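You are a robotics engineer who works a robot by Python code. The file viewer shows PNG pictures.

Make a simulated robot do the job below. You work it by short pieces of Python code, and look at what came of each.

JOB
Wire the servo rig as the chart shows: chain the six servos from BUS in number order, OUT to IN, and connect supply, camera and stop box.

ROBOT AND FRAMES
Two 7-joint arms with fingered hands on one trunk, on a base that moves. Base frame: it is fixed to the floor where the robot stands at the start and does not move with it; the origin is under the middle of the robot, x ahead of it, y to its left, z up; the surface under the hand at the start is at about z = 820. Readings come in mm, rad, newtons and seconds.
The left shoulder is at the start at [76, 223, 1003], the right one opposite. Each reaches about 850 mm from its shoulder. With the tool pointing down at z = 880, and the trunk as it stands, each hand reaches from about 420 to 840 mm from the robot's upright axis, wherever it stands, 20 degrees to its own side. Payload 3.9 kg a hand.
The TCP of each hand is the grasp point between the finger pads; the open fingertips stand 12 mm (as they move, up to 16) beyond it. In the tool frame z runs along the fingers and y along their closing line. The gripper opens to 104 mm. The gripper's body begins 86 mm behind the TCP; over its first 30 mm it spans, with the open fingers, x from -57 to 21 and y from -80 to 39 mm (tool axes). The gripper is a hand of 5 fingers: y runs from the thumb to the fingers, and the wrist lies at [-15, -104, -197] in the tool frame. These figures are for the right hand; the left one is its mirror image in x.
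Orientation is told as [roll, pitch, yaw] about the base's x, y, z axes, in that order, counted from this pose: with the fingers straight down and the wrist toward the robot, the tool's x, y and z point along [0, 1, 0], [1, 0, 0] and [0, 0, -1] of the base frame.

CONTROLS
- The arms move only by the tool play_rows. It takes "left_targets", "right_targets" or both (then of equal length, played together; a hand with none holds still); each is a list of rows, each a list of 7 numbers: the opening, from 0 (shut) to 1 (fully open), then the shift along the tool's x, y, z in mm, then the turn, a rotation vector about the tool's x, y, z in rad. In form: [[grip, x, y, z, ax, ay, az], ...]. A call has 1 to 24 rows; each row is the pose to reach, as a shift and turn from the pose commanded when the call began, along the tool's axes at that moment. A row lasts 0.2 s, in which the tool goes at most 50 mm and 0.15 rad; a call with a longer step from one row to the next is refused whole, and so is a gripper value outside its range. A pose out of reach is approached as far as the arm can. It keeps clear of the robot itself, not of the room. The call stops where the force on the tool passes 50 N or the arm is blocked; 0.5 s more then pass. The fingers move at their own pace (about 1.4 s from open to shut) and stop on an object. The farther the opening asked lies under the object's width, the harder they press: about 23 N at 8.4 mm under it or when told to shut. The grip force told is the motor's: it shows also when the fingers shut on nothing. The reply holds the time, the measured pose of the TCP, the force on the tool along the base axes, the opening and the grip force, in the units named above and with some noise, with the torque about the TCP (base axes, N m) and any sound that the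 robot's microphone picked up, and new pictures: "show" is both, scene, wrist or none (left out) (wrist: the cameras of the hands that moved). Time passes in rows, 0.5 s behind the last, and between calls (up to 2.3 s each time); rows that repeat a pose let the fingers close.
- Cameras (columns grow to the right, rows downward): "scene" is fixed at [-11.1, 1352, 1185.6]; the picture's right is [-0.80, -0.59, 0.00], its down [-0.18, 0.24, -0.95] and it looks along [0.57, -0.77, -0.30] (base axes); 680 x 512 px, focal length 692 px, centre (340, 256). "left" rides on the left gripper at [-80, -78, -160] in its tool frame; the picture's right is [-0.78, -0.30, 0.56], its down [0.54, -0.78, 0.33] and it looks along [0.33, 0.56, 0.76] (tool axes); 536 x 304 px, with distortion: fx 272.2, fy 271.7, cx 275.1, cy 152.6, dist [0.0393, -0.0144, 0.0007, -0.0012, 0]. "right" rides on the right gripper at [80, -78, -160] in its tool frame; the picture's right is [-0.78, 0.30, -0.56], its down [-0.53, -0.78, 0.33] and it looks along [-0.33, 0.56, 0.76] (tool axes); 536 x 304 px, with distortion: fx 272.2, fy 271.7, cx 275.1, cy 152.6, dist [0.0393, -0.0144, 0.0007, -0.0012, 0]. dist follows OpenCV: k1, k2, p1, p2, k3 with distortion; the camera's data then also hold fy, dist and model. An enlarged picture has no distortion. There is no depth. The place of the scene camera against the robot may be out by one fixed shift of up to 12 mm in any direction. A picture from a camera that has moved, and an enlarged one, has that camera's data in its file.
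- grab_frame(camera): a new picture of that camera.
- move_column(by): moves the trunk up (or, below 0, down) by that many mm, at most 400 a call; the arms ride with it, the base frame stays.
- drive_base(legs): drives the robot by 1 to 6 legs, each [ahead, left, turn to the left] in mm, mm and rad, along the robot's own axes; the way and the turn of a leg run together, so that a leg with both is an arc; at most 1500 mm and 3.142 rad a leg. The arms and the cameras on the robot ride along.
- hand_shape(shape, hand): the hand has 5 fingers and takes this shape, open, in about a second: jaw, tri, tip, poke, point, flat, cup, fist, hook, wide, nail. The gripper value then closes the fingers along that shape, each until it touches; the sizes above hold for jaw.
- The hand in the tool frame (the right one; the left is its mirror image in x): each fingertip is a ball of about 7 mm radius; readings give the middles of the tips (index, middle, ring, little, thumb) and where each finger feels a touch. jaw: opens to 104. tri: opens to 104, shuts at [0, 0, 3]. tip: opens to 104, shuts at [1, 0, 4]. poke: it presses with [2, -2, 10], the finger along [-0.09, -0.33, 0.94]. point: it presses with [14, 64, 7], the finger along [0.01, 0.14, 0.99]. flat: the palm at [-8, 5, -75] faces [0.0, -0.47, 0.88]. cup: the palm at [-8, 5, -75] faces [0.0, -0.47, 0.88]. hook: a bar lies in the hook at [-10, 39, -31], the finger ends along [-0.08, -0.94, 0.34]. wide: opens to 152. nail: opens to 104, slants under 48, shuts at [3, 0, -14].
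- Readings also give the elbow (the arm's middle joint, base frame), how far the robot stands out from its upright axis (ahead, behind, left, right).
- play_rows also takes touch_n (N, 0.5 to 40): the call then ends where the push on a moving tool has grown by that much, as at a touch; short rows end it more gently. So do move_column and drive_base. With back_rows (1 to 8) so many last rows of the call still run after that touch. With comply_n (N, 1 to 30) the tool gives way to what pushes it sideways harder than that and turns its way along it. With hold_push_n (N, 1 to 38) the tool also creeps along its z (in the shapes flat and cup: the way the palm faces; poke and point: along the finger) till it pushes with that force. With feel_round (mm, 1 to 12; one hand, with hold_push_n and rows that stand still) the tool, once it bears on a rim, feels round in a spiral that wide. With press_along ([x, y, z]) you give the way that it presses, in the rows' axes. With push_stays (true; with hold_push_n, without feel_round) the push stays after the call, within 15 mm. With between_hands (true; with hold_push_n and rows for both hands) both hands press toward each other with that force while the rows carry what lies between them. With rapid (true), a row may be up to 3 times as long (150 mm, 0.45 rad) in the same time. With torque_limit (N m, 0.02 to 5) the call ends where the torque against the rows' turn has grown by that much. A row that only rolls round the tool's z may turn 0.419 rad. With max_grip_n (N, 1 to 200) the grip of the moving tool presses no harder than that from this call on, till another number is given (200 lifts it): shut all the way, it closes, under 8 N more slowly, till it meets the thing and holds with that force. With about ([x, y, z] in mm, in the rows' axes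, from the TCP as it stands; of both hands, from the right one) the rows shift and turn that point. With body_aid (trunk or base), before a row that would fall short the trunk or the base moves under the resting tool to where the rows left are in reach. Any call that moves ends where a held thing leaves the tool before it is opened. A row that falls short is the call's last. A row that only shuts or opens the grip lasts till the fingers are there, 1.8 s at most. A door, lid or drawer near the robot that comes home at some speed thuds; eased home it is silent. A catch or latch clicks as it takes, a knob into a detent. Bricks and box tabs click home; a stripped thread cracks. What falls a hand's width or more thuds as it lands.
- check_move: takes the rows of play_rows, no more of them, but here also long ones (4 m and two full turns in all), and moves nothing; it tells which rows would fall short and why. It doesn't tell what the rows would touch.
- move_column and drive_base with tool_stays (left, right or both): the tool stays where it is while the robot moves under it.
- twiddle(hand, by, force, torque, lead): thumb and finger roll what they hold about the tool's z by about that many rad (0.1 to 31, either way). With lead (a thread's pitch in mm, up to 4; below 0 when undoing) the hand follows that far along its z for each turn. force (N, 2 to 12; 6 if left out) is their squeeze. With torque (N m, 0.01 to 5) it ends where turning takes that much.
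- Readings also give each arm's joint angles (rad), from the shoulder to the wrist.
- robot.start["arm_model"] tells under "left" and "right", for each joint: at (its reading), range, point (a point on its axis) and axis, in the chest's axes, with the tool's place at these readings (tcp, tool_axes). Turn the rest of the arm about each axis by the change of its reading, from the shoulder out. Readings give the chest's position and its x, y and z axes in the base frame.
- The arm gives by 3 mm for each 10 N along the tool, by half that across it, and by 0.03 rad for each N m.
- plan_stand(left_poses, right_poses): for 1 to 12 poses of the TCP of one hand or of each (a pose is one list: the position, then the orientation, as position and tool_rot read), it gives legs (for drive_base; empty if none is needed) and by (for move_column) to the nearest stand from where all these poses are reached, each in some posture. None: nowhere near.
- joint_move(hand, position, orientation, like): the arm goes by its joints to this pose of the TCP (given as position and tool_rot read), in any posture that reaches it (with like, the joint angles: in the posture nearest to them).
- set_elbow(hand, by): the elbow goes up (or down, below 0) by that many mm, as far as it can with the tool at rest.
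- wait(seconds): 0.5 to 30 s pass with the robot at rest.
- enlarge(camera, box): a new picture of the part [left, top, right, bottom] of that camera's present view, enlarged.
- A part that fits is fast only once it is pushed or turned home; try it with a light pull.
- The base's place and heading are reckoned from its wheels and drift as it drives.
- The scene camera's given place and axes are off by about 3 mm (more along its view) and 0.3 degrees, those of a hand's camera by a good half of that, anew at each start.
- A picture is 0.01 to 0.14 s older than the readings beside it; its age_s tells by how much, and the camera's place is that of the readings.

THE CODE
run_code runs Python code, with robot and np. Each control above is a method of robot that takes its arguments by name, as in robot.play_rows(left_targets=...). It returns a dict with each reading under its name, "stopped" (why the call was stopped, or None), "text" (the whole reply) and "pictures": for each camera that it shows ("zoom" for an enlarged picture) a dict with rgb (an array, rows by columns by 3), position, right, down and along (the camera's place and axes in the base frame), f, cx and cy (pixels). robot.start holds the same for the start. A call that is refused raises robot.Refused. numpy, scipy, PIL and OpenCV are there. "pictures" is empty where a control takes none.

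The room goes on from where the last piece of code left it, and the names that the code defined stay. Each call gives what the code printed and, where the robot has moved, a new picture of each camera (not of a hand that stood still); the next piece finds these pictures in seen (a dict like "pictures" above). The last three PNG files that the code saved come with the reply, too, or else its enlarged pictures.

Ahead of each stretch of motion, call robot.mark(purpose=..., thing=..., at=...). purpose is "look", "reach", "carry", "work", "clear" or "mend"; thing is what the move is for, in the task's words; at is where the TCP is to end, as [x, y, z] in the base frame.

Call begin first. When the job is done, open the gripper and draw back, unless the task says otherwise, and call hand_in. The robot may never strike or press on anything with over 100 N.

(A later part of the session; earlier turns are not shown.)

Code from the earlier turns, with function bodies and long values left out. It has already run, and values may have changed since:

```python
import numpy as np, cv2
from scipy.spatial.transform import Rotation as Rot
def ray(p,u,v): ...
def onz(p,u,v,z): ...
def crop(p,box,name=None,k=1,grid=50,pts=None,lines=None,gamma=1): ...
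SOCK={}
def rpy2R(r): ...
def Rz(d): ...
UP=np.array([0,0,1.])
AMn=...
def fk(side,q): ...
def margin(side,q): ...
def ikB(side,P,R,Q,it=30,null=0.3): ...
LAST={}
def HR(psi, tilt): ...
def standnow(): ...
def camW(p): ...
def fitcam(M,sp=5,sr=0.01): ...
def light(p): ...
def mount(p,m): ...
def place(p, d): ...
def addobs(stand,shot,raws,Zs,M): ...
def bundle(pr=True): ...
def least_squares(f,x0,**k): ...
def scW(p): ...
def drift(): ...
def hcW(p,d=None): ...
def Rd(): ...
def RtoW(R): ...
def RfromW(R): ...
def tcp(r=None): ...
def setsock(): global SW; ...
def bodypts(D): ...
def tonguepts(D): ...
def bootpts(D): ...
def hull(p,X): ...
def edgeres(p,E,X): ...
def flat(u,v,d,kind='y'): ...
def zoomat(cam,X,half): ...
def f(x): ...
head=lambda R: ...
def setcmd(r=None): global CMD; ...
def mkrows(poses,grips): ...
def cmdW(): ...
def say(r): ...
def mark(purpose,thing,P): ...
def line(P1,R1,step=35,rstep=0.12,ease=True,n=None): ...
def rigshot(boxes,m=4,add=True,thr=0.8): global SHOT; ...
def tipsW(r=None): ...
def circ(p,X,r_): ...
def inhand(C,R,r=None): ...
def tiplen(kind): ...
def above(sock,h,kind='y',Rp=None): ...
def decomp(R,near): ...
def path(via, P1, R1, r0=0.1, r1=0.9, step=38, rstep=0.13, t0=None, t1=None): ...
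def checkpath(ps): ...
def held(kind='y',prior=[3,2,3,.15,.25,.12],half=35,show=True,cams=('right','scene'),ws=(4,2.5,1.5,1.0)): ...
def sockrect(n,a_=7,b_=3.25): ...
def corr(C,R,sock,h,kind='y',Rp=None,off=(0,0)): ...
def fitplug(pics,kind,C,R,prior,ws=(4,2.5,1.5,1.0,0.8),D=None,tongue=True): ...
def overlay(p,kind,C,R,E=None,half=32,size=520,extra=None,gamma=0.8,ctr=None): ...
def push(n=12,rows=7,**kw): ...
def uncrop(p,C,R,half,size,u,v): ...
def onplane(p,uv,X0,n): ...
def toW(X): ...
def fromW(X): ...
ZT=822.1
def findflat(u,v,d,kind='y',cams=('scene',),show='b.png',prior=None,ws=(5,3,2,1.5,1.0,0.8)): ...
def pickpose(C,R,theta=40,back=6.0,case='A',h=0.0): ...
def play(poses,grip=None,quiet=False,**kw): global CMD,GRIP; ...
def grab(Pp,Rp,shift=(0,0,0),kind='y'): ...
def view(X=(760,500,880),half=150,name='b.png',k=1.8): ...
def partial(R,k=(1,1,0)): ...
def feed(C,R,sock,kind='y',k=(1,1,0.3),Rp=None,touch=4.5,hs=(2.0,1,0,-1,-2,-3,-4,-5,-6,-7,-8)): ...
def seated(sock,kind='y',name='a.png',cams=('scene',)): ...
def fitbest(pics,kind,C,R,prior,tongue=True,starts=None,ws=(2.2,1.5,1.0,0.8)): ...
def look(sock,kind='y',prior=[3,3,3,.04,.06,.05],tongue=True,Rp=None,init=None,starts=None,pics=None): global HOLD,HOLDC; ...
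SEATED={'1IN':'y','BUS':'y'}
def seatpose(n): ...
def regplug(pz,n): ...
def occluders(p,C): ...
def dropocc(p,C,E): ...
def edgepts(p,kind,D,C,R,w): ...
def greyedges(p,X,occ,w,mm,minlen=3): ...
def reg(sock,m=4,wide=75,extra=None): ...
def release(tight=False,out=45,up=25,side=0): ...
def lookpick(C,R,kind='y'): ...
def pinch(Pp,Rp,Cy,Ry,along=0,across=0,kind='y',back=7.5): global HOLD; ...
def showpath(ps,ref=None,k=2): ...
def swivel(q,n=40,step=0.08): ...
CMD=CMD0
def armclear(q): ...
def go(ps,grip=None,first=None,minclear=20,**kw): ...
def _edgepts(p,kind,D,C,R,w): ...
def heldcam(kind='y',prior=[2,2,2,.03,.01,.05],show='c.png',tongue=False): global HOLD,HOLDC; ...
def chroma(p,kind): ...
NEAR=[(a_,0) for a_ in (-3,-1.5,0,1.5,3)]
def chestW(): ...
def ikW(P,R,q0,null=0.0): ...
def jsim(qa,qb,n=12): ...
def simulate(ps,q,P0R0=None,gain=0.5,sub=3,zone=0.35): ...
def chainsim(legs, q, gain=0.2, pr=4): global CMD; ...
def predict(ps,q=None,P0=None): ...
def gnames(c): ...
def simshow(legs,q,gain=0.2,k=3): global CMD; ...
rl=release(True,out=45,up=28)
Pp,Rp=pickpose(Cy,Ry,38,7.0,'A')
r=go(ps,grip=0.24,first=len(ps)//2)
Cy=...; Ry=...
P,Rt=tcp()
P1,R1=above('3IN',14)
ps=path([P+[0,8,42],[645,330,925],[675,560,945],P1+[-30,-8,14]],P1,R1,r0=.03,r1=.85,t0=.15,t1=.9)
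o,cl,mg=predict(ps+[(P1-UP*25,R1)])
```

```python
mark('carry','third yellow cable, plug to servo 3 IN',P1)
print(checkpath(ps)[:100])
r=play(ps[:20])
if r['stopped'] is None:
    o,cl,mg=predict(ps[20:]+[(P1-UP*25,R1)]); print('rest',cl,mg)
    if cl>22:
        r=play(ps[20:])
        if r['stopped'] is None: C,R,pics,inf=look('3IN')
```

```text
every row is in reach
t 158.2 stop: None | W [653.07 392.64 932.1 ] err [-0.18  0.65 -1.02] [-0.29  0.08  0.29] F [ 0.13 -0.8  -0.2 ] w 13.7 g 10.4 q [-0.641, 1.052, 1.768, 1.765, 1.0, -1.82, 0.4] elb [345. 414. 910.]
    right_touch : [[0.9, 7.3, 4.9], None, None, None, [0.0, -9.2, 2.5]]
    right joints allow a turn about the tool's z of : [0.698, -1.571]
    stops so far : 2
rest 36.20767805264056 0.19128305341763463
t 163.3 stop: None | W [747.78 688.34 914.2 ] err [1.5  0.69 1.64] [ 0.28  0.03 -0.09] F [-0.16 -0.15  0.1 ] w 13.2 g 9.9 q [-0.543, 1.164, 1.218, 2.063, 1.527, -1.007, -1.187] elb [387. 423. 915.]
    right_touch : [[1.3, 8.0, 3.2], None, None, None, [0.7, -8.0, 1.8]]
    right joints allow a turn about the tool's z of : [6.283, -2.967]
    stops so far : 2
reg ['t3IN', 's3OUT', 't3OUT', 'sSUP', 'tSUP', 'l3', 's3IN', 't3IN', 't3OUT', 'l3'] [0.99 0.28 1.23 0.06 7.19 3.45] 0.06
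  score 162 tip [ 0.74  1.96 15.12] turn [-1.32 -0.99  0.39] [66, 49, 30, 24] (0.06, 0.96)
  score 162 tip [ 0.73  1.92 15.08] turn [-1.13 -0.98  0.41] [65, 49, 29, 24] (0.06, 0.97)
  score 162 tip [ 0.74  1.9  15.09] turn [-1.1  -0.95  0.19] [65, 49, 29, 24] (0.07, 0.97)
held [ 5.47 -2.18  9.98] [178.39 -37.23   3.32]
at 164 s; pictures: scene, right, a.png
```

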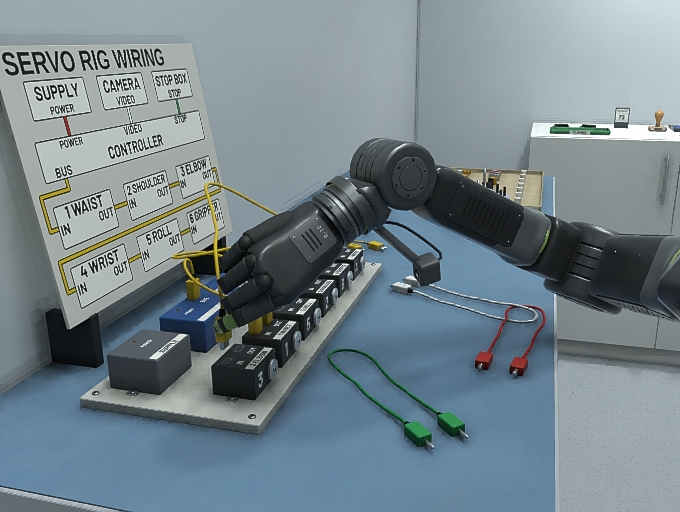

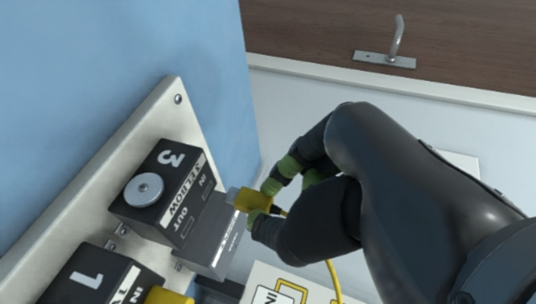

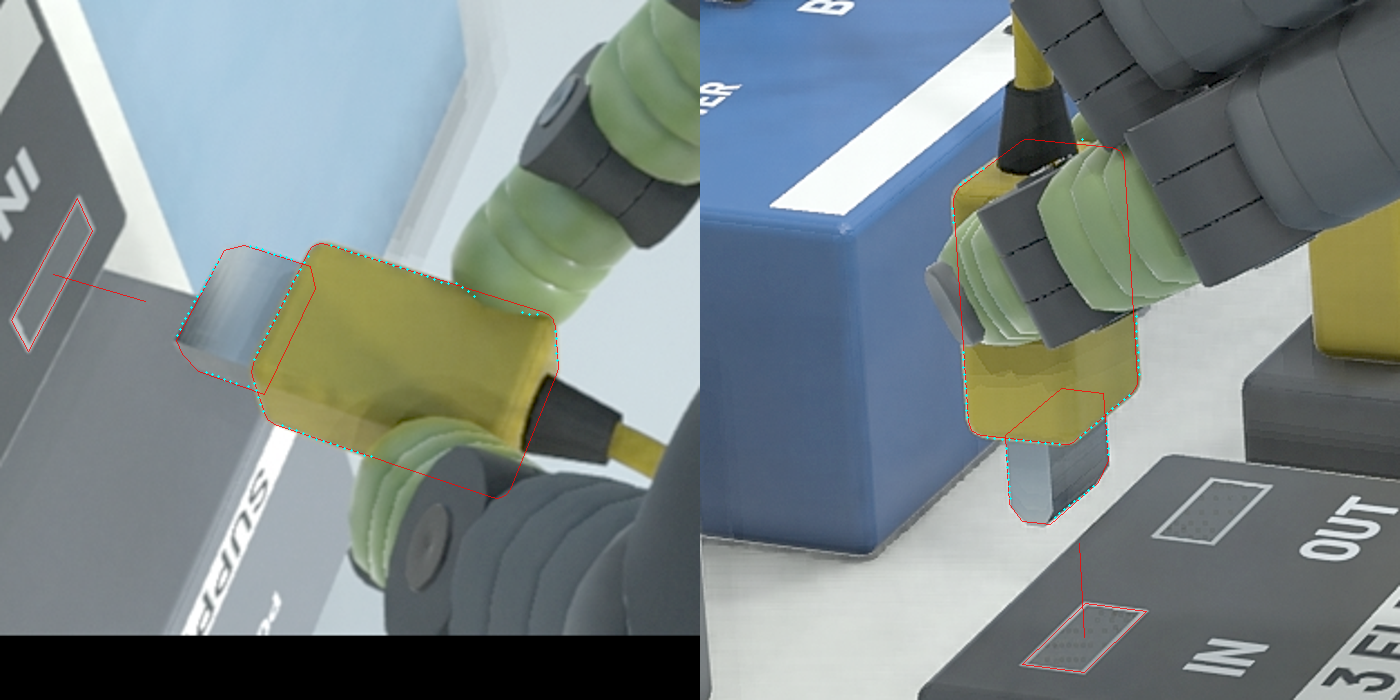

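```python
Pn,Rn=corr(C,R,'3IN',2.8,Rp=partial(R,(1,1,.5)))
mark('work','third yellow cable, plug into servo 3 IN',Pn-UP*11.8)
r=go(line(Pn,Rn,n=5))
C,R,pics,inf=look('3IN',starts=NEAR,prior=[3,3,3,.02,.02,.03])
```

```text
rows 5 arm clearance 40 joint margin 0.43 lowest elbow 909 end q [-0.56  1.14  1.2   2.08  1.49 -0.98 -1.21] [379. 420. 909.]
t 164.8 stop: None | W [745.64 686.36 901.  ] err [-0.83 -0.73 -0.75] [-0.11  0.19 -0.29] F [ 0.49  0.46 -0.3 ] w 13.3 g 10.7 q [-0.553, 1.143, 1.192, 2.084, 1.487, -0.981, -1.197] elb [380. 421. 909.]
    right_touch : [[0.9, 7.9, 3.7], None, None, None, [0.8, -8.5, 2.1]]
    right joints allow a turn about the tool's z of : [6.283, -2.967]
    stops so far : 2
reg ['t3IN', 's3OUT', 't3OUT', 'tSUP', 'l3', 't3IN', 't3OUT', 'l3'] [ 1.4  -0.63  1.76  1.16  6.76  1.46] 0.07
  score 149 tip [0.3  0.25 2.31] turn [-0.46 -0.09  0.59] [68, 48, 31, 22] (0.11, 0.88)
  score 145 tip [0.29 0.23 2.33] turn [-0.36 -0.12  0.46] [68, 48, 31, 22] (0.11, 0.86)
  score 143 tip [0.16 0.17 2.29] turn [-0.26 -0.45  0.58] [69, 48, 31, 22] (0.13, 0.84)
held [ 4.48 -1.34 10.75] [178.06 -37.3    4.04]
at 165 s; pictures: scene, right, a.png
```

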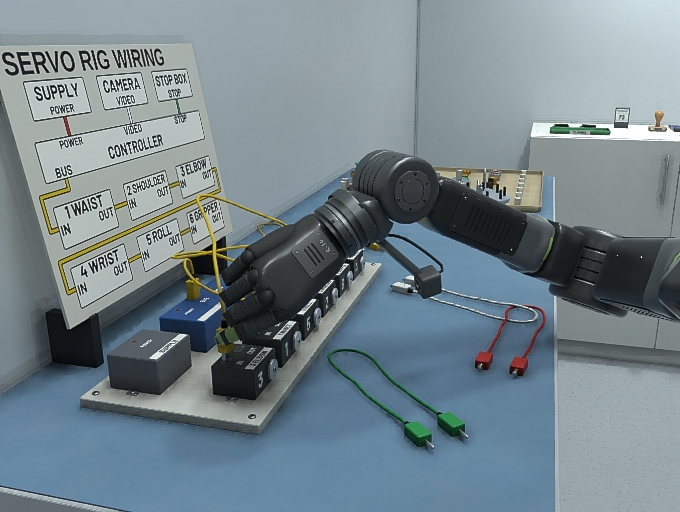

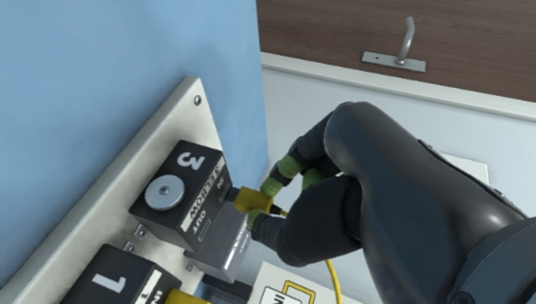

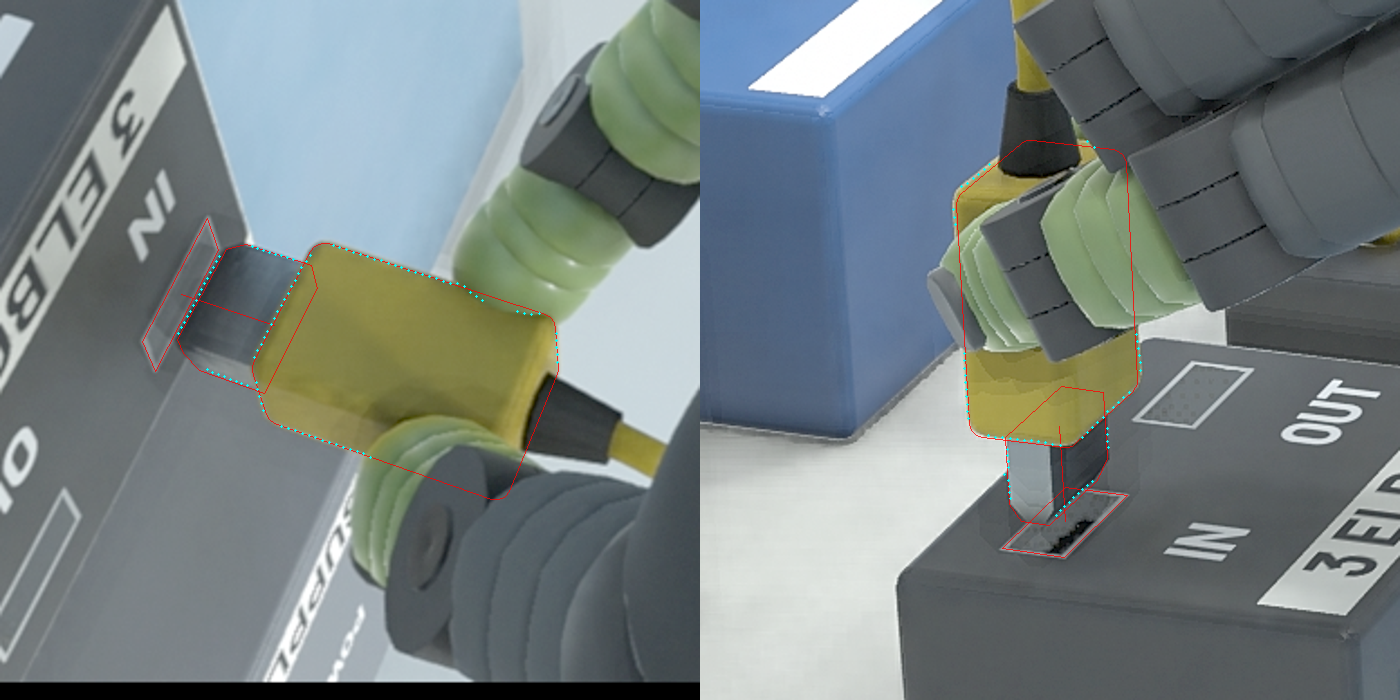

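```python
d=feed(C,R,'3IN',k=(.7,.7,.3))
if d<-1.5:
    r=push(14,rows=11); g,_=seated('3IN',cams=('scene','right'))
else: view(SOCK['3IN']+UP*15,40,k=1.5)
```

```text
t 167.3 stop: stopped in row 10 (right hand): the force on the tool changed by as much as was asked; the commanded pose now lies on the row's line, as far along as the tool got | W [746.01 686.76 896.2 ] err [0.71 0.44 5.53] [ 0.04 -0.22  0.3 ] F [-0.89  0.76  0.5 ] w 11.7 g 23.2 q [-0.555, 1.136, 1.176, 2.084, 1.485, -0.97, -1.216] elb [377. 421. 909.]
    right_touch : [[0.9, 8.4, 4.6], None, None, None, [0.0, -8.2, 3.0]]
    right joints allow a turn about the tool's z of : [6.283, -4.014]
    stops so far : 2
    stopped in row 10 (right hand) : the force on the tool changed by as much as was asked; the commanded pose now lies on the row's line, as far along as the tool got
depth by arm -2.5
t 169.9 stop: None | W [745.46 687.29 886.8 ] err [-0.55  0.53 -9.4 ] [ 0.12 -0.86 -0.01] F [ 0.   0.  14.3] w 12.5 g 23.2 q [-0.557, 1.114, 1.148, 2.093, 1.468, -0.934, -1.234] elb [372. 417. 901.]
    right_mean force : [-1.04, 0.56, 9.14]
    right_touch : [[0.7, 7.6, 2.5], None, None, None, [-0.3, -8.0, 1.8]]
    right joints allow a turn about the tool's z of : [2.443, -4.189]
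    heard : snap
    stops so far : 2
3IN gap -0.3 [30, 0] (0.08, 1.0)
at 170 s; pictures: scene, right, a.png
```

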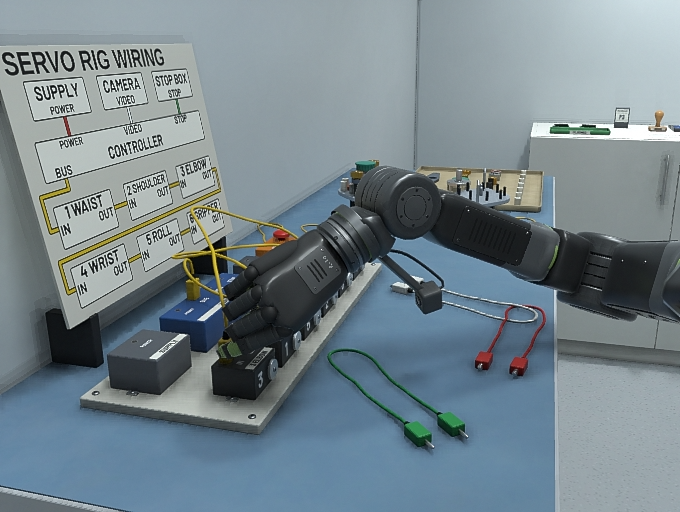

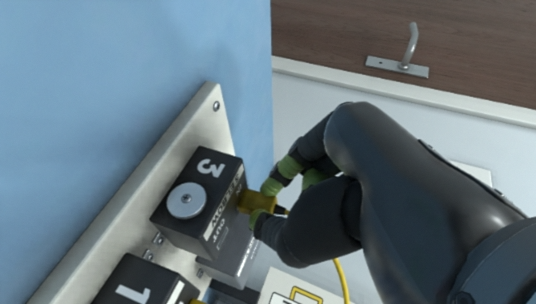

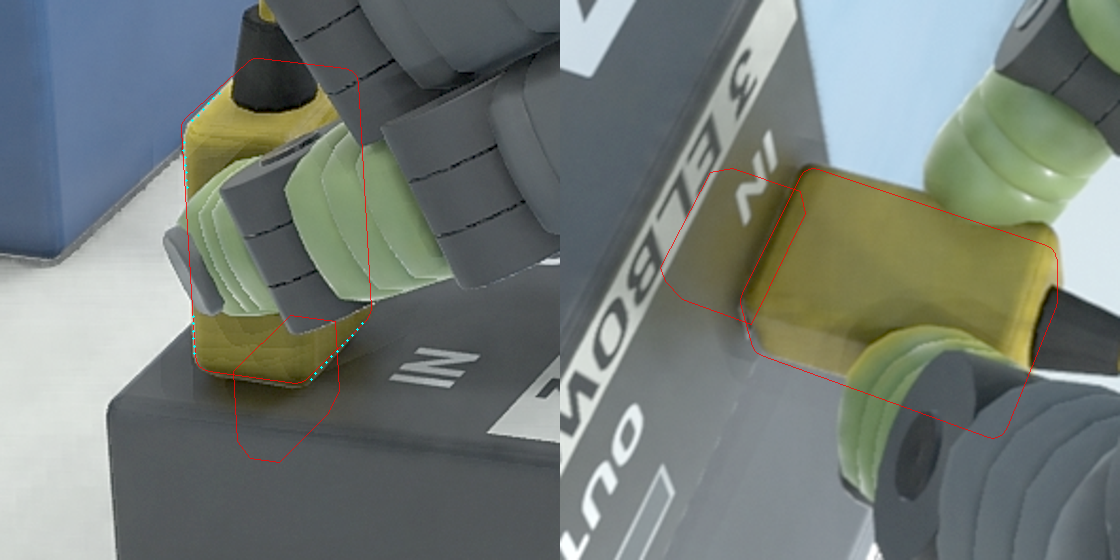

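```python
SEATED['3IN']='y'
print(standnow(), toW(LAST['left_position']), toW(LAST['left_elbow']), LAST['stands out'], LAST['left_joint angles'], LAST['chest position'], LAST['trunk travel left (down, up)'])
print(RtoW(rpy2R(LAST['left_tool_rot'])))
pz=zoomat('scene',np.array([800,110,830]),150)
crop(pz,[0,0,680,512],'a.png',k=1.6,grid=0)
```

```text
(np.float64(86.11736706421782), np.float64(862.8844239467569), np.float64(35.00394833255903)) [  82.54 1432.24 1075.4 ] [-154.91 1362.85 1010.4 ] [468.0, 440.0, 612.0, 588.0] [0.222, 1.545, 1.129, 1.873, 1.698, -2.019, 0.311] [-195.2, 873.1, 1009.2] [-131.0, 261.0]
[[-0.56  0.83  0.  ]
 [ 0.83  0.56 -0.  ]
 [-0.   -0.   -1.  ]]
at 170 s; pictures: a.png
```

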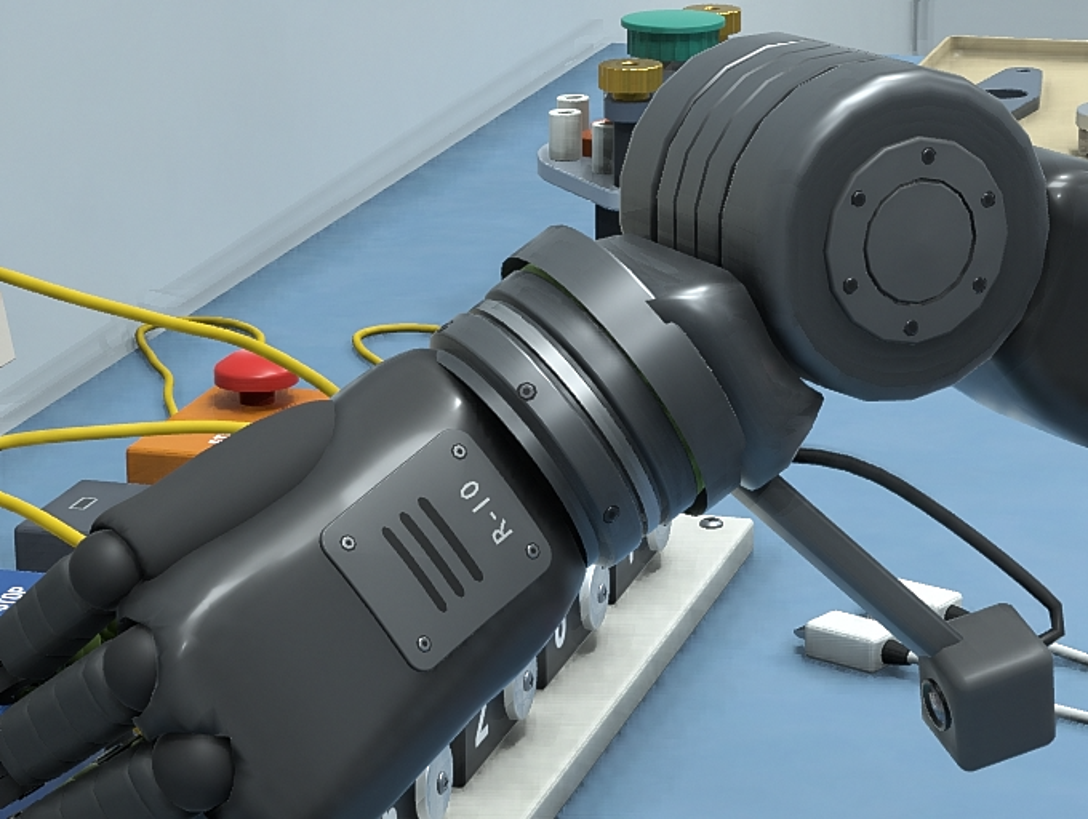

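```python
CHO=None
def chestW():
    if CHO is not None: return CHO
    return toW(LAST['chest position']),RtoW(Rot.from_matrix(np.array(LAST['chest axes']).T).as_matrix())
def armclear(q):
    c,Cm=chestW(); pp=fk('right',q)[2]@Cm.T+c; t=np.linspace(0,1,12)[:,None]
    X=np.vstack([pp[1]+(pp[3]-pp[1])*t,pp[3]+(pp[5]-pp[3])*t,pp[6:7]])
    tab=np.hypot(np.maximum(425-X[:,0],0),np.maximum(X[:,2]-822,0))-58
    rig=np.hypot(np.maximum(715-X[:,0],0),np.maximum(X[:,2]-900,0))-55+np.where((X[:,1]>200)&(X[:,1]<760),0,999)
    chart=np.minimum(937+(X[:,2]-884)*0.168+np.where((X[:,1]>215)&(X[:,1]<750),0,999),977)-X[:,0]-52
    pins=np.linalg.norm(np.c_[np.maximum(520-X[:,0],0),np.maximum(X[:,1]+45,0),np.maximum(X[:,2]-955,0)],axis=1)-55
    return min(tab.min(),rig.min(),chart.min(),pins.min())
c_now,Cm_now=chestW(); s_now=standnow(); print(c_now,Cm_now)
def chestat(st,dz=0):
    Rr_=Rz(st[2]-s_now[2]); return np.array([st[0],st[1],dz])+Rr_@(c_now-[s_now[0],s_now[1],0]),Rr_@Cm_now
def seqsim(st,dz,q,legs,gain=0.15,pr=False,k=4):
    global CHO,CMD
    keep=CMD; out=[]
    try:
        CHO=chestat(st,dz); c,Cm=CHO; p_,R_,_,_=fk('right',q); CMD=(fromW(Cm@p_+c),RfromW(Cm@R_))
        for via,P,R,kw in legs:
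            ps_=path(via,P,R,**kw); o=simulate(ps_,q,gain=gain,sub=2); q=o[-1][0]; p_,R_,_,_=fk('right',q); err=np.linalg.norm(Cm@p_+c-P)
            out.append((round(min(armclear(a) for a,e in o)),round(min(margin('right',a).min() for a,e in o),2),round(err),q,o[-1][1].round()))
            if pr:
                print('leg',len(ps_))
                for (p_,r_),(a_,e_) in list(zip(ps_,o))[::-1][::k][::-1]: print('  ',p_.round(),np.round(decomp(r_,80)[:2]),a_,e_.round(),round(armclear(a_)),round(margin('right',a_).min(),2))
            CMD=(fromW(P),RfromW(R))
    finally: CHO=None; CMD=keep
    return out
def pk(u,v,psi,th,case='A'):
    C_,R_=flat(u,v,psi,'y'); return pickpose(C_,R_,th,8,case)
def ins(s,th): return SOCK[s]+[-6,0,22],HR(180,th-90)
def pickleg(pose,via=[]): return (via+[pose[0]+UP*60],pose[0],pose[1],dict(r0=.02,r1=.8))
def insleg(prev,pose,via=[]): return ([prev[0]+UP*45]+via+[pose[0]+[-25,-5,40]],pose[0],pose[1],dict(r0=.08,r1=.85))
p4a,p4b,p5a,p5b=pk(767,133,147,25),pk(734,109,165,25),pk(873,165,112,25),pk(900,185,112,32)
i4i,i3o,i4o,i5i=ins('4IN',25),ins('3OUT',25),ins('4OUT',25),ins('5IN',32)
back_=lambda p:[p[0]+[-50,0,45]]
LEGS=[pickleg(p4a),insleg(p4a,i4i),pickleg(p4b,back_(i4i)),insleg(p4b,i3o,[[720,400,1000]]),pickleg(p5a,back_(i3o)+[[700,400,990]]),insleg(p5a,i4o,[[760,190,940]]),pickleg(p5b,back_(i4o)+[[740,200,945]]),insleg(p5b,i5i,[[740,200,950],[700,400,980]])]
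# arm after release
rl=release(False,out=70,up=50); q_rel=simulate(rl,LAST['right_joint angles'],gain=.15)[-1][0]; print(q_rel)
import time; t0=time.time()
for dz in (0,120):
    for st in ((74,250,30),(74,400,30),(85,450,20),(110,450,5),(85,550,20)):
        o=seqsim(st,dz,q_rel,LEGS); print(dz,st,[x[:3] for x in o])
print(time.time()-t0)
```

```text
[ 114.49  883.17 1009.5 ] [[ 0.8  -0.56  0.2 ]
 [ 0.55  0.83  0.13]
 [-0.24 -0.    0.97]]
[-0.53  1.04  1.41  2.3   1.54 -1.19 -1.09]
0 (74, 250, 30) [(4, np.float64(0.1), 0), (22, np.float64(0.16), 0), (3, np.float64(0.13), 0), (15, np.float64(0.0), 279), (-7, np.float64(0.0), 329), (59, np.float64(0.0), 333), (50, np.float64(0.01), 333), (54, np.float64(0.15), 333)]
0 (74, 400, 30) [(6, np.float64(0.07), 0), (22, np.float64(0.13), 0), (3, np.float64(0.03), 0), (15, np.float64(0.0), 46), (19, np.float64(0.0), 83), (29, np.float64(0.07), 83), (-32, np.float64(0.0), 488), (124, np.float64(0.0), 460)]
0 (85, 450, 20) [(41, np.float64(0.0), 65), (77, np.float64(0.0), 65), (80, np.float64(0.0), 88), (74, np.float64(0.0), 162), (55, np.float64(0.0), 518), (187, np.float64(0.08), 518), (128, np.float64(0.01), 518), (148, np.float64(0.0), 549)]
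0 (110, 450, 5) [(43, np.float64(0.0), 53), (43, np.float64(0.0), 217), (-56, np.float64(0.0), 706), (230, np.float64(0.0), 628), (230, np.float64(0.0), 628), (230, np.float64(0.0), 628), (230, np.float64(0.0), 628), (10, np.float64(0.0), 653)]
0 (85, 550, 20) [(-39, np.float64(0.0), 719), (208, np.float64(0.0), 684), (202, np.float64(0.0), 687), (207, np.float64(0.0), 667), (207, np.float64(0.0), 677), (208, np.float64(0.0), 666), (206, np.float64(0.0), 666), (207, np.float64(0.0), 666)]
120 (74, 250, 30) [(31, np.float64(0.0), 40), (49, np.float64(0.05), 40), (33, np.float64(0.0), 45), (48, np.float64(0.0), 326), (-48, np.float64(0.0), 1276), (61, np.float64(0.0), 414), (147, np.float64(0.0), 413), (155, np.float64(0.0), 413)]
120 (74, 400, 30) [(52, np.float64(0.0), 72), (93, np.float64(0.0), 72), (55, np.float64(0.0), 312), (55, np.float64(0.0), 562), (55, np.float64(0.0), 1288), (65, np.float64(0.0), 372), (147, np.float64(0.0), 370), (155, np.float64(0.0), 370)]
120 (85, 450, 20) [(91, np.float64(0.0), 122), (118, np.float64(0.0), 122), (91, np.float64(0.0), 188), (148, np.float64(0.0), 212), (3, np.float64(0.0), 1306), (-13, np.float64(0.0), 425), (244, np.float64(0.0), 425), (246, np.float64(0.0), 406)]
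120 (110, 450, 5) [(112, np.float64(0.0), 223), (161, np.float64(0.0), 277), (-58, np.float64(0.0), 405), (49, np.float64(0.0), 409), (-44, np.float64(0.0), 440), (-23, np.float64(0.0), 440), (-55, np.float64(0.0), 416), (-30, np.float64(0.0), 445)]
120 (85, 550, 20) [(91, np.float64(0.0), 157), (37, np.float64(0.0), 156), (154, np.float64(0.0), 647), (268, np.float64(0.0), 545), (79, np.float64(0.0), 666), (96, np.float64(0.0), 759), (300, np.float64(0.0), 1352), (106, np.float64(0.0), 626)]
13.129237651824951
at 170 s; pictures: none, as the robot has not moved
```

```python
rgR=AMn['right']['rg']
p_,R_,pp_,ax_=fk('right',np.array(LAST['right_joint angles'])); print('upper',np.linalg.norm(pp_[3]-pp_[1]),'fore',np.linalg.norm(pp_[5]-pp_[3])); print(pp_.round())
def allsw(P,R,n=90):
    # all postures (wrist bent the present way) for a pose, by walking the swivel from several seeds
    c,Cm=chestW(); Pc_,Rc_=Cm.T@(np.array(P)-c),Cm.T@R; seeds=[]
    for q0_,q2_ in ((-0.8,1.6),(0,0.8),(0.6,0),(1.2,-0.8),(1.8,-1.5),(2.4,-2.0)):
        for q1_ in (0.4,1.0,1.6):
            for q6_ in (-2,0,2): seeds.append([q0_,q1_,q2_,1.5,1.2,-1.3,q6_])
    Q=np.array(seeds,float); Q,e,ps_=ikB('right',np.tile(Pc_,(len(Q),1)),np.tile(Rc_,(len(Q),1,1)),Q,it=40,null=0.0)
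    ok=(e<1)&(Q[:,5]<0); out=[]
    for q,pp in zip(Q[ok],ps_[ok]):
        out.append((q,Cm@pp[3]+c,margin('right',q).min(),armclear(q)))
    return out
KP=dict(p4a=p4a,p4b=p4b,i4i=i4i,i3o=i3o,p5a=p5a,p5b=p5b,i4o=i4o,i5i=i5i)
for st in ((86,150,35),(86,250,35),(86,350,35),(86,450,35),(86,520,35)):
    CHO=chestat(st); print(st)
    for n,(P_,R_) in KP.items():
        o=[x for x in allsw(P_,R_) if x[2]>0.05 and x[3]>25]; o.sort(key=lambda x:x[0][0])
        print('  ',n,len(o),[(round(float(x[0][0]),1),int(x[1][2]),round(float(x[2]),2)) for x in o[::max(1,len(o)//5)]], '' if not o else o[len(o)//2][0])
CHO=None
```

```text
upper 328.0942568322505 fore 303.00555114745794
[[  39. -156.    0.]
 [  39. -225.   -0.]
 [  16. -314.  -37.]
 [ -22. -527. -114.]
 [  59. -537.  -58.]
 [ 222. -517.   66.]
 [ 274. -511.   51.]]
(86, 150, 35)
   p4a 0 [] 
   p4b 0 [] 
   i4i 11 [(-0.9, 1088, 0.28), (-0.7, 1117, 0.24), (-0.7, 1141, 0.17), (2.2, 1064, 0.46), (2.2, 1075, 0.44), (2.2, 1078, 0.43)] [ 2.07  0.95 -1.94  2.06  0.34 -0.94  0.28]
   i3o 32 [(1.6, 948, 0.05), (1.6, 956, 0.09), (1.7, 975, 0.14), (1.8, 997, 0.15), (1.8, 1005, 0.14), (2.0, 1030, 0.08)] [ 1.75 -0.25 -1.44  0.46  0.42 -0.7  -0.2 ]
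   p5a 1 [(-0.8, 1089, 0.39)] [-0.77  2.16  0.6   1.19  2.46 -0.57  0.08]
   p5b 0 [] 
   i4o 12 [(-0.8, 1085, 0.33), (-0.7, 1107, 0.35), (-0.6, 1133, 0.28), (2.2, 1058, 0.4), (2.2, 1066, 0.4), (2.3, 1071, 0.4)] [ 2.18  1.03 -2.07  2.12  0.32 -0.9   0.32]
   i5i 23 [(1.5, 912, 0.6), (1.6, 937, 0.64), (1.8, 1005, 0.68), (1.9, 1016, 0.68), (2.1, 1075, 0.58), (2.1, 1089, 0.5)] [ 1.85  0.28 -1.62  1.29  0.58 -0.94  0.05]
(86, 250, 35)
   p4a 0 [] 
   p4b 0 [] 
   i4i 5 [(-0.6, 1067, 0.29), (-0.6, 1074, 0.29), (-0.6, 1074, 0.29), (-0.5, 1099, 0.29), (2.3, 1047, 0.29)] [-0.61  1.94  0.68  2.22  0.26 -0.76  0.35]
   i3o 23 [(1.5, 910, 0.54), (1.6, 936, 0.58), (1.8, 1006, 0.61), (1.9, 1011, 0.61), (2.0, 1067, 0.55), (2.1, 1079, 0.47)] [ 1.84  0.21 -1.66  1.23  0.43 -0.94  0.11]
   p5a 3 [(-0.7, 1067, 0.42), (-0.7, 1067, 0.42), (-0.7, 1069, 0.4)] [-0.69  1.96  0.6   1.16  2.44 -0.71 -0.1 ]
   p5b 0 [] 
   i4o 3 [(-0.5, 1056, 0.26), (-0.4, 1064, 0.26), (-0.3, 1084, 0.26)] [-0.44  1.84  0.52  2.25  0.27 -0.7   0.28]
   i5i 21 [(1.5, 910, 0.83), (1.6, 950, 0.84), (1.8, 1006, 0.84), (1.9, 1032, 0.84), (2.1, 1086, 0.55), (2.4, 1166, 0.12)] [ 1.84  0.59 -1.6   1.68  0.54 -1.02  0.08]
(86, 350, 35)
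   p4a 0 [] 
   p4b 0 [] 
   i4i 6 [(0.8, 1039, 0.24), (0.9, 1035, 0.24), (0.9, 1033, 0.24), (1.0, 1028, 0.24), (1.1, 1022, 0.24), (1.1, 1022, 0.24)] [ 0.99  1.7  -0.86  2.28  0.44 -0.54 -0.04]
   i3o 20 [(1.5, 907, 0.86), (1.7, 969, 0.87), (1.8, 1006, 0.87), (2.0, 1045, 0.71), (2.1, 1091, 0.47)] [ 1.86  0.52 -1.69  1.65  0.39 -1.03  0.17]
   p5a 12 [(-0.8, 1030, 0.33), (-0.7, 1039, 0.44), (-0.7, 1045, 0.39), (-0.6, 1049, 0.36), (-0.6, 1052, 0.33), (2.3, 1030, 0.32)] [-0.63  1.83  0.58  1.    2.5  -0.89 -0.33]
   p5b 34 [(-1.0, 1027, 0.1), (1.2, 913, 0.49), (1.3, 909, 0.45), (1.3, 936, 0.66), (1.8, 995, 0.59), (2.0, 1017, 0.33)] [ 1.28  1.09 -0.36  0.7   1.54 -1.36 -0.21]
   i4o 10 [(1.0, 1057, 0.24), (1.1, 1050, 0.24), (1.2, 1040, 0.24), (1.3, 1031, 0.24), (1.4, 1021, 0.24)] [ 1.29  1.78 -1.17  2.27  0.5  -0.45 -0.11]
   i5i 28 [(-1.1, 1048, 0.06), (-0.7, 1152, 0.1), (1.6, 954, 0.56), (1.8, 1001, 0.56), (2.2, 1071, 0.56), (2.4, 1130, 0.24)] [ 1.81  0.9  -1.56  1.96  0.55 -1.    0.04]
(86, 450, 35)
   p4a 0 [] 
   p4b 0 [] 
   i4i 29 [(-1.1, 966, 0.09), (1.2, 1068, 0.3), (1.5, 1038, 0.3), (1.6, 1020, 0.3), (1.9, 983, 0.3), (2.3, 931, 0.3)] [ 1.62  1.96 -1.49  2.22  0.98 -0.27 -0.66]
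   i3o 23 [(-0.9, 1090, 0.16), (1.4, 907, 0.57), (1.8, 992, 0.57), (1.8, 1002, 0.57), (2.1, 1073, 0.52), (2.2, 1087, 0.44)] [ 1.8   0.83 -1.61  1.95  0.36 -1.04  0.11]
   p5a 50 [(-1.1, 1014, 0.07), (1.2, 938, 0.49), (1.2, 950, 0.56), (1.4, 973, 0.6), (1.9, 1003, 0.6)] [ 1.21  1.27 -0.37  0.63  1.63 -1.41 -0.43]
   p5b 0 [] 
   i4o 26 [(-1.1, 963, 0.07), (1.2, 1080, 0.34), (1.3, 1071, 0.34), (1.6, 1024, 0.34), (2.3, 931, 0.34), (2.6, 880, 0.34)] [ 1.43  2.04 -1.39  2.18  1.26 -0.13 -0.92]
   i5i 32 [(-1.1, 1029, 0.09), (-0.5, 1122, 0.37), (1.3, 932, 0.37), (1.8, 996, 0.37), (2.0, 1025, 0.37), (2.3, 1062, 0.37)] [ 1.6   1.21 -1.3   2.14  0.62 -0.93 -0.14]
(86, 520, 35)
   p4a 0 [] 
   p4b 0 [] 
   i4i 18 [(-1.0, 945, 0.15), (-0.7, 888, 0.4), (1.6, 1032, 0.4), (1.7, 1009, 0.4), (2.3, 922, 0.4), (2.4, 899, 0.39)] [ 1.74  2.11 -1.59  2.11  1.88 -0.28 -1.64]
   i3o 25 [(-0.8, 1086, 0.32), (-0.5, 1188, 0.06), (1.7, 982, 0.41), (1.8, 998, 0.41), (2.2, 1061, 0.41)] [ 1.72  1.06 -1.52  2.1   0.37 -0.99  0.03]
   p5a 0 [] 
   p5b 0 [] 
   i4o 19 [(-0.9, 926, 0.24), (-0.7, 881, 0.47), (1.7, 1012, 0.41), (1.9, 985, 0.41), (2.1, 956, 0.4), (2.4, 897, 0.36), (2.5, 877, 0.33)] [ 1.89  2.16 -1.65  2.05  2.03 -0.4  -1.84]
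   i5i 31 [(-1.1, 1009, 0.08), (-0.2, 1075, 0.3), (1.1, 970, 0.3), (1.6, 992, 0.3), (2.1, 1011, 0.3), (2.4, 1025, 0.3)] [ 1.39  1.45 -1.11  2.21  0.72 -0.79 -0.25]
at 170 s; pictures: none, as the robot has not moved
```

```python
rl=release(False,out=70,up=55)
mark('clear','third yellow cable, plug in servo 3 IN',rl[-1][0])
r=go(rl,grip=0.22)
pz=zoomat('scene',np.array([730,-60,870]),200)
crop(pz,[0,0,680,512],'a.png',k=1.8,grid=50)
view((760,520,900),190,'b.png')
```

```text
rows 6 arm clearance 41 joint margin 0.22 lowest elbow 894 end q [-0.53  1.06  1.42  2.3   1.55 -1.21 -1.09] [357. 419. 894.]
t 171.8 stop: None | W [675.15 685.9  942.3 ] err [ 1.84 -1.39 -6.65] [-0.18  0.74  0.02] F [-0.19  0.07 -0.2 ] w 23.9 g 0.0 q [-0.515, 1.049, 1.403, 2.29, 1.545, -1.215, -1.091] elb [358. 423. 892.]
    right joints allow a turn about the tool's z of : [0.698, -1.745]
    stops so far : 2
at 172 s; pictures: scene, right, a.png, b.png
```

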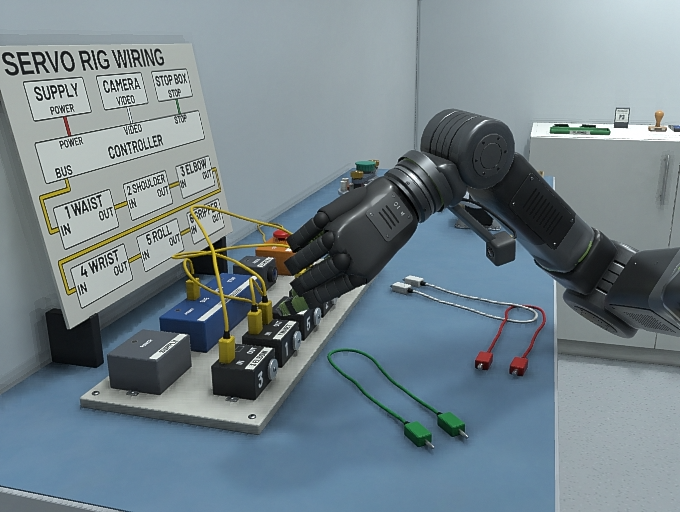

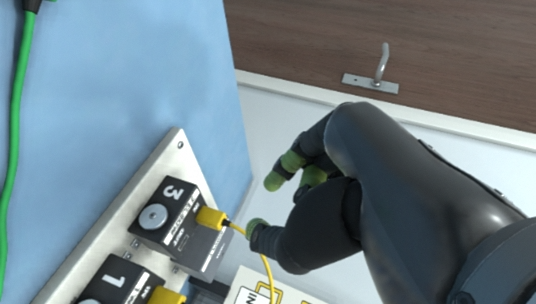

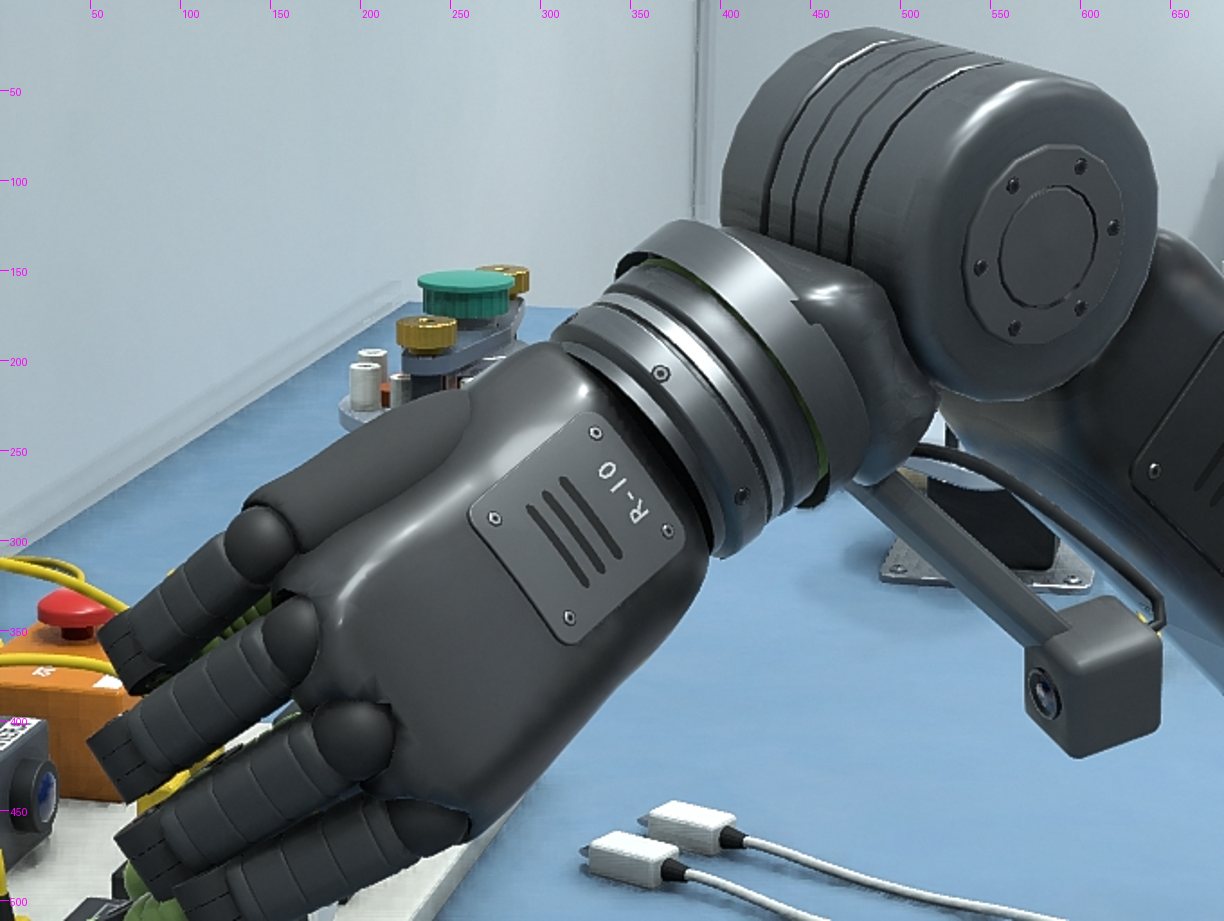

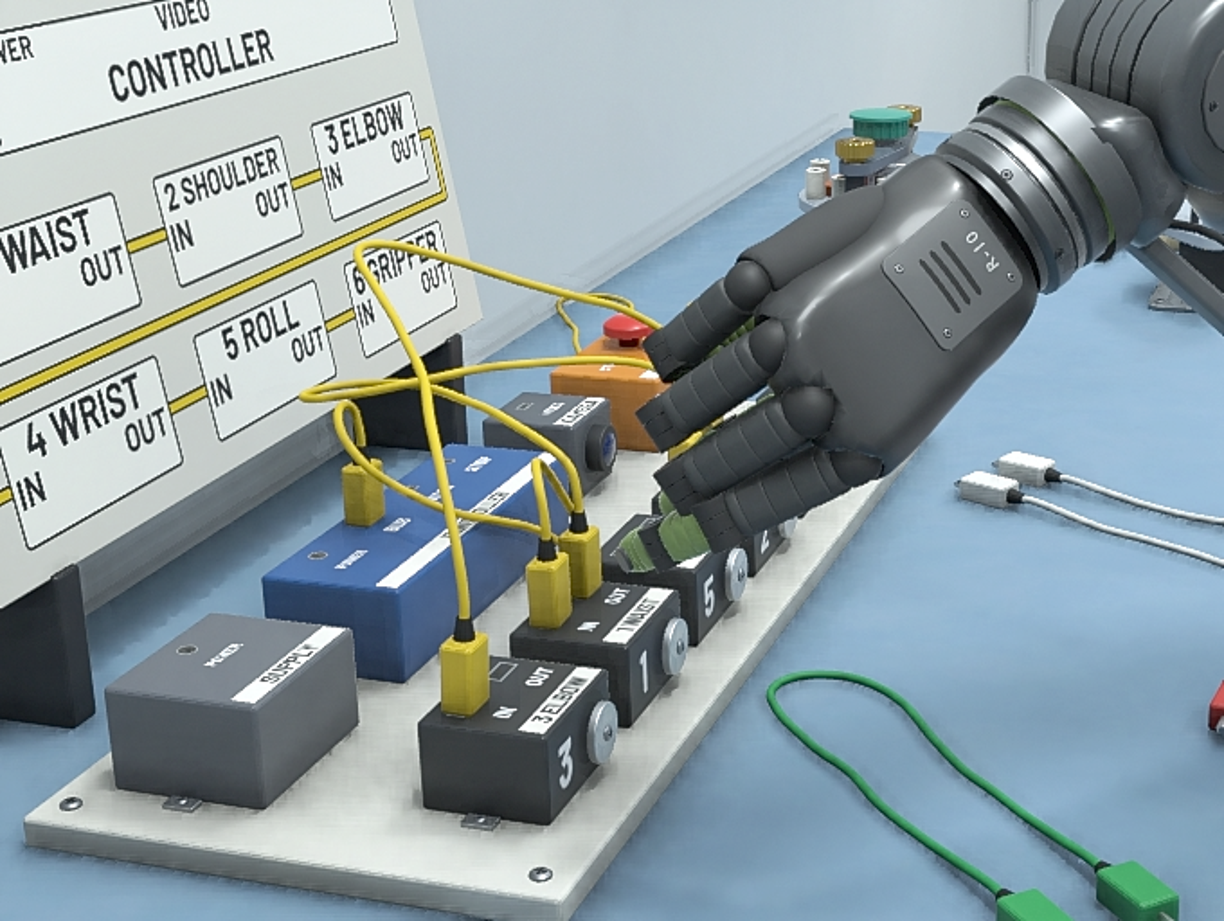

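```python
ps_=scW(seen['scene']) if 'scene' in seen else None
def ontab(u,v,z=ZT): return onz(ps_,u,v,z)
for n,(u_,v_) in dict(a_fl=(340,219),a_fr=(380,222),a_br=(390,213),b_fl=(455,226),b_fr=(501,229)).items(): print(n,ontab(u_,v_).round())
def hgt(u,v,vw):
    d=ray(ps_,u,v); o=ps_['position']; t=(vw-o[1])/d[1]; return (o+t*d).round()
print('green knob',hgt(367,161,-105),'gold near',hgt(358,171,-60),'disc left/right',hgt(339,193,-105),hgt(385,190,-105),'b top',hgt(478,170,-110),hgt(453,200,-110),hgt(510,200,-110))
```

```text
a_fl [856. -81. 822.]
a_fr [769. -79. 822.]
a_br [ 766. -160.  822.]
b_fl [616. -87. 822.]
b_fr [526. -88. 822.]
green knob [ 804. -105.  943.] gold near [811. -60. 929.] disc left/right [ 865. -105.  872.] [ 766. -105.  884.] b top [ 579. -110.  934.] [ 625. -110.  870.] [ 513. -110.  877.]
at 172 s; pictures: none, as the robot has not moved
```

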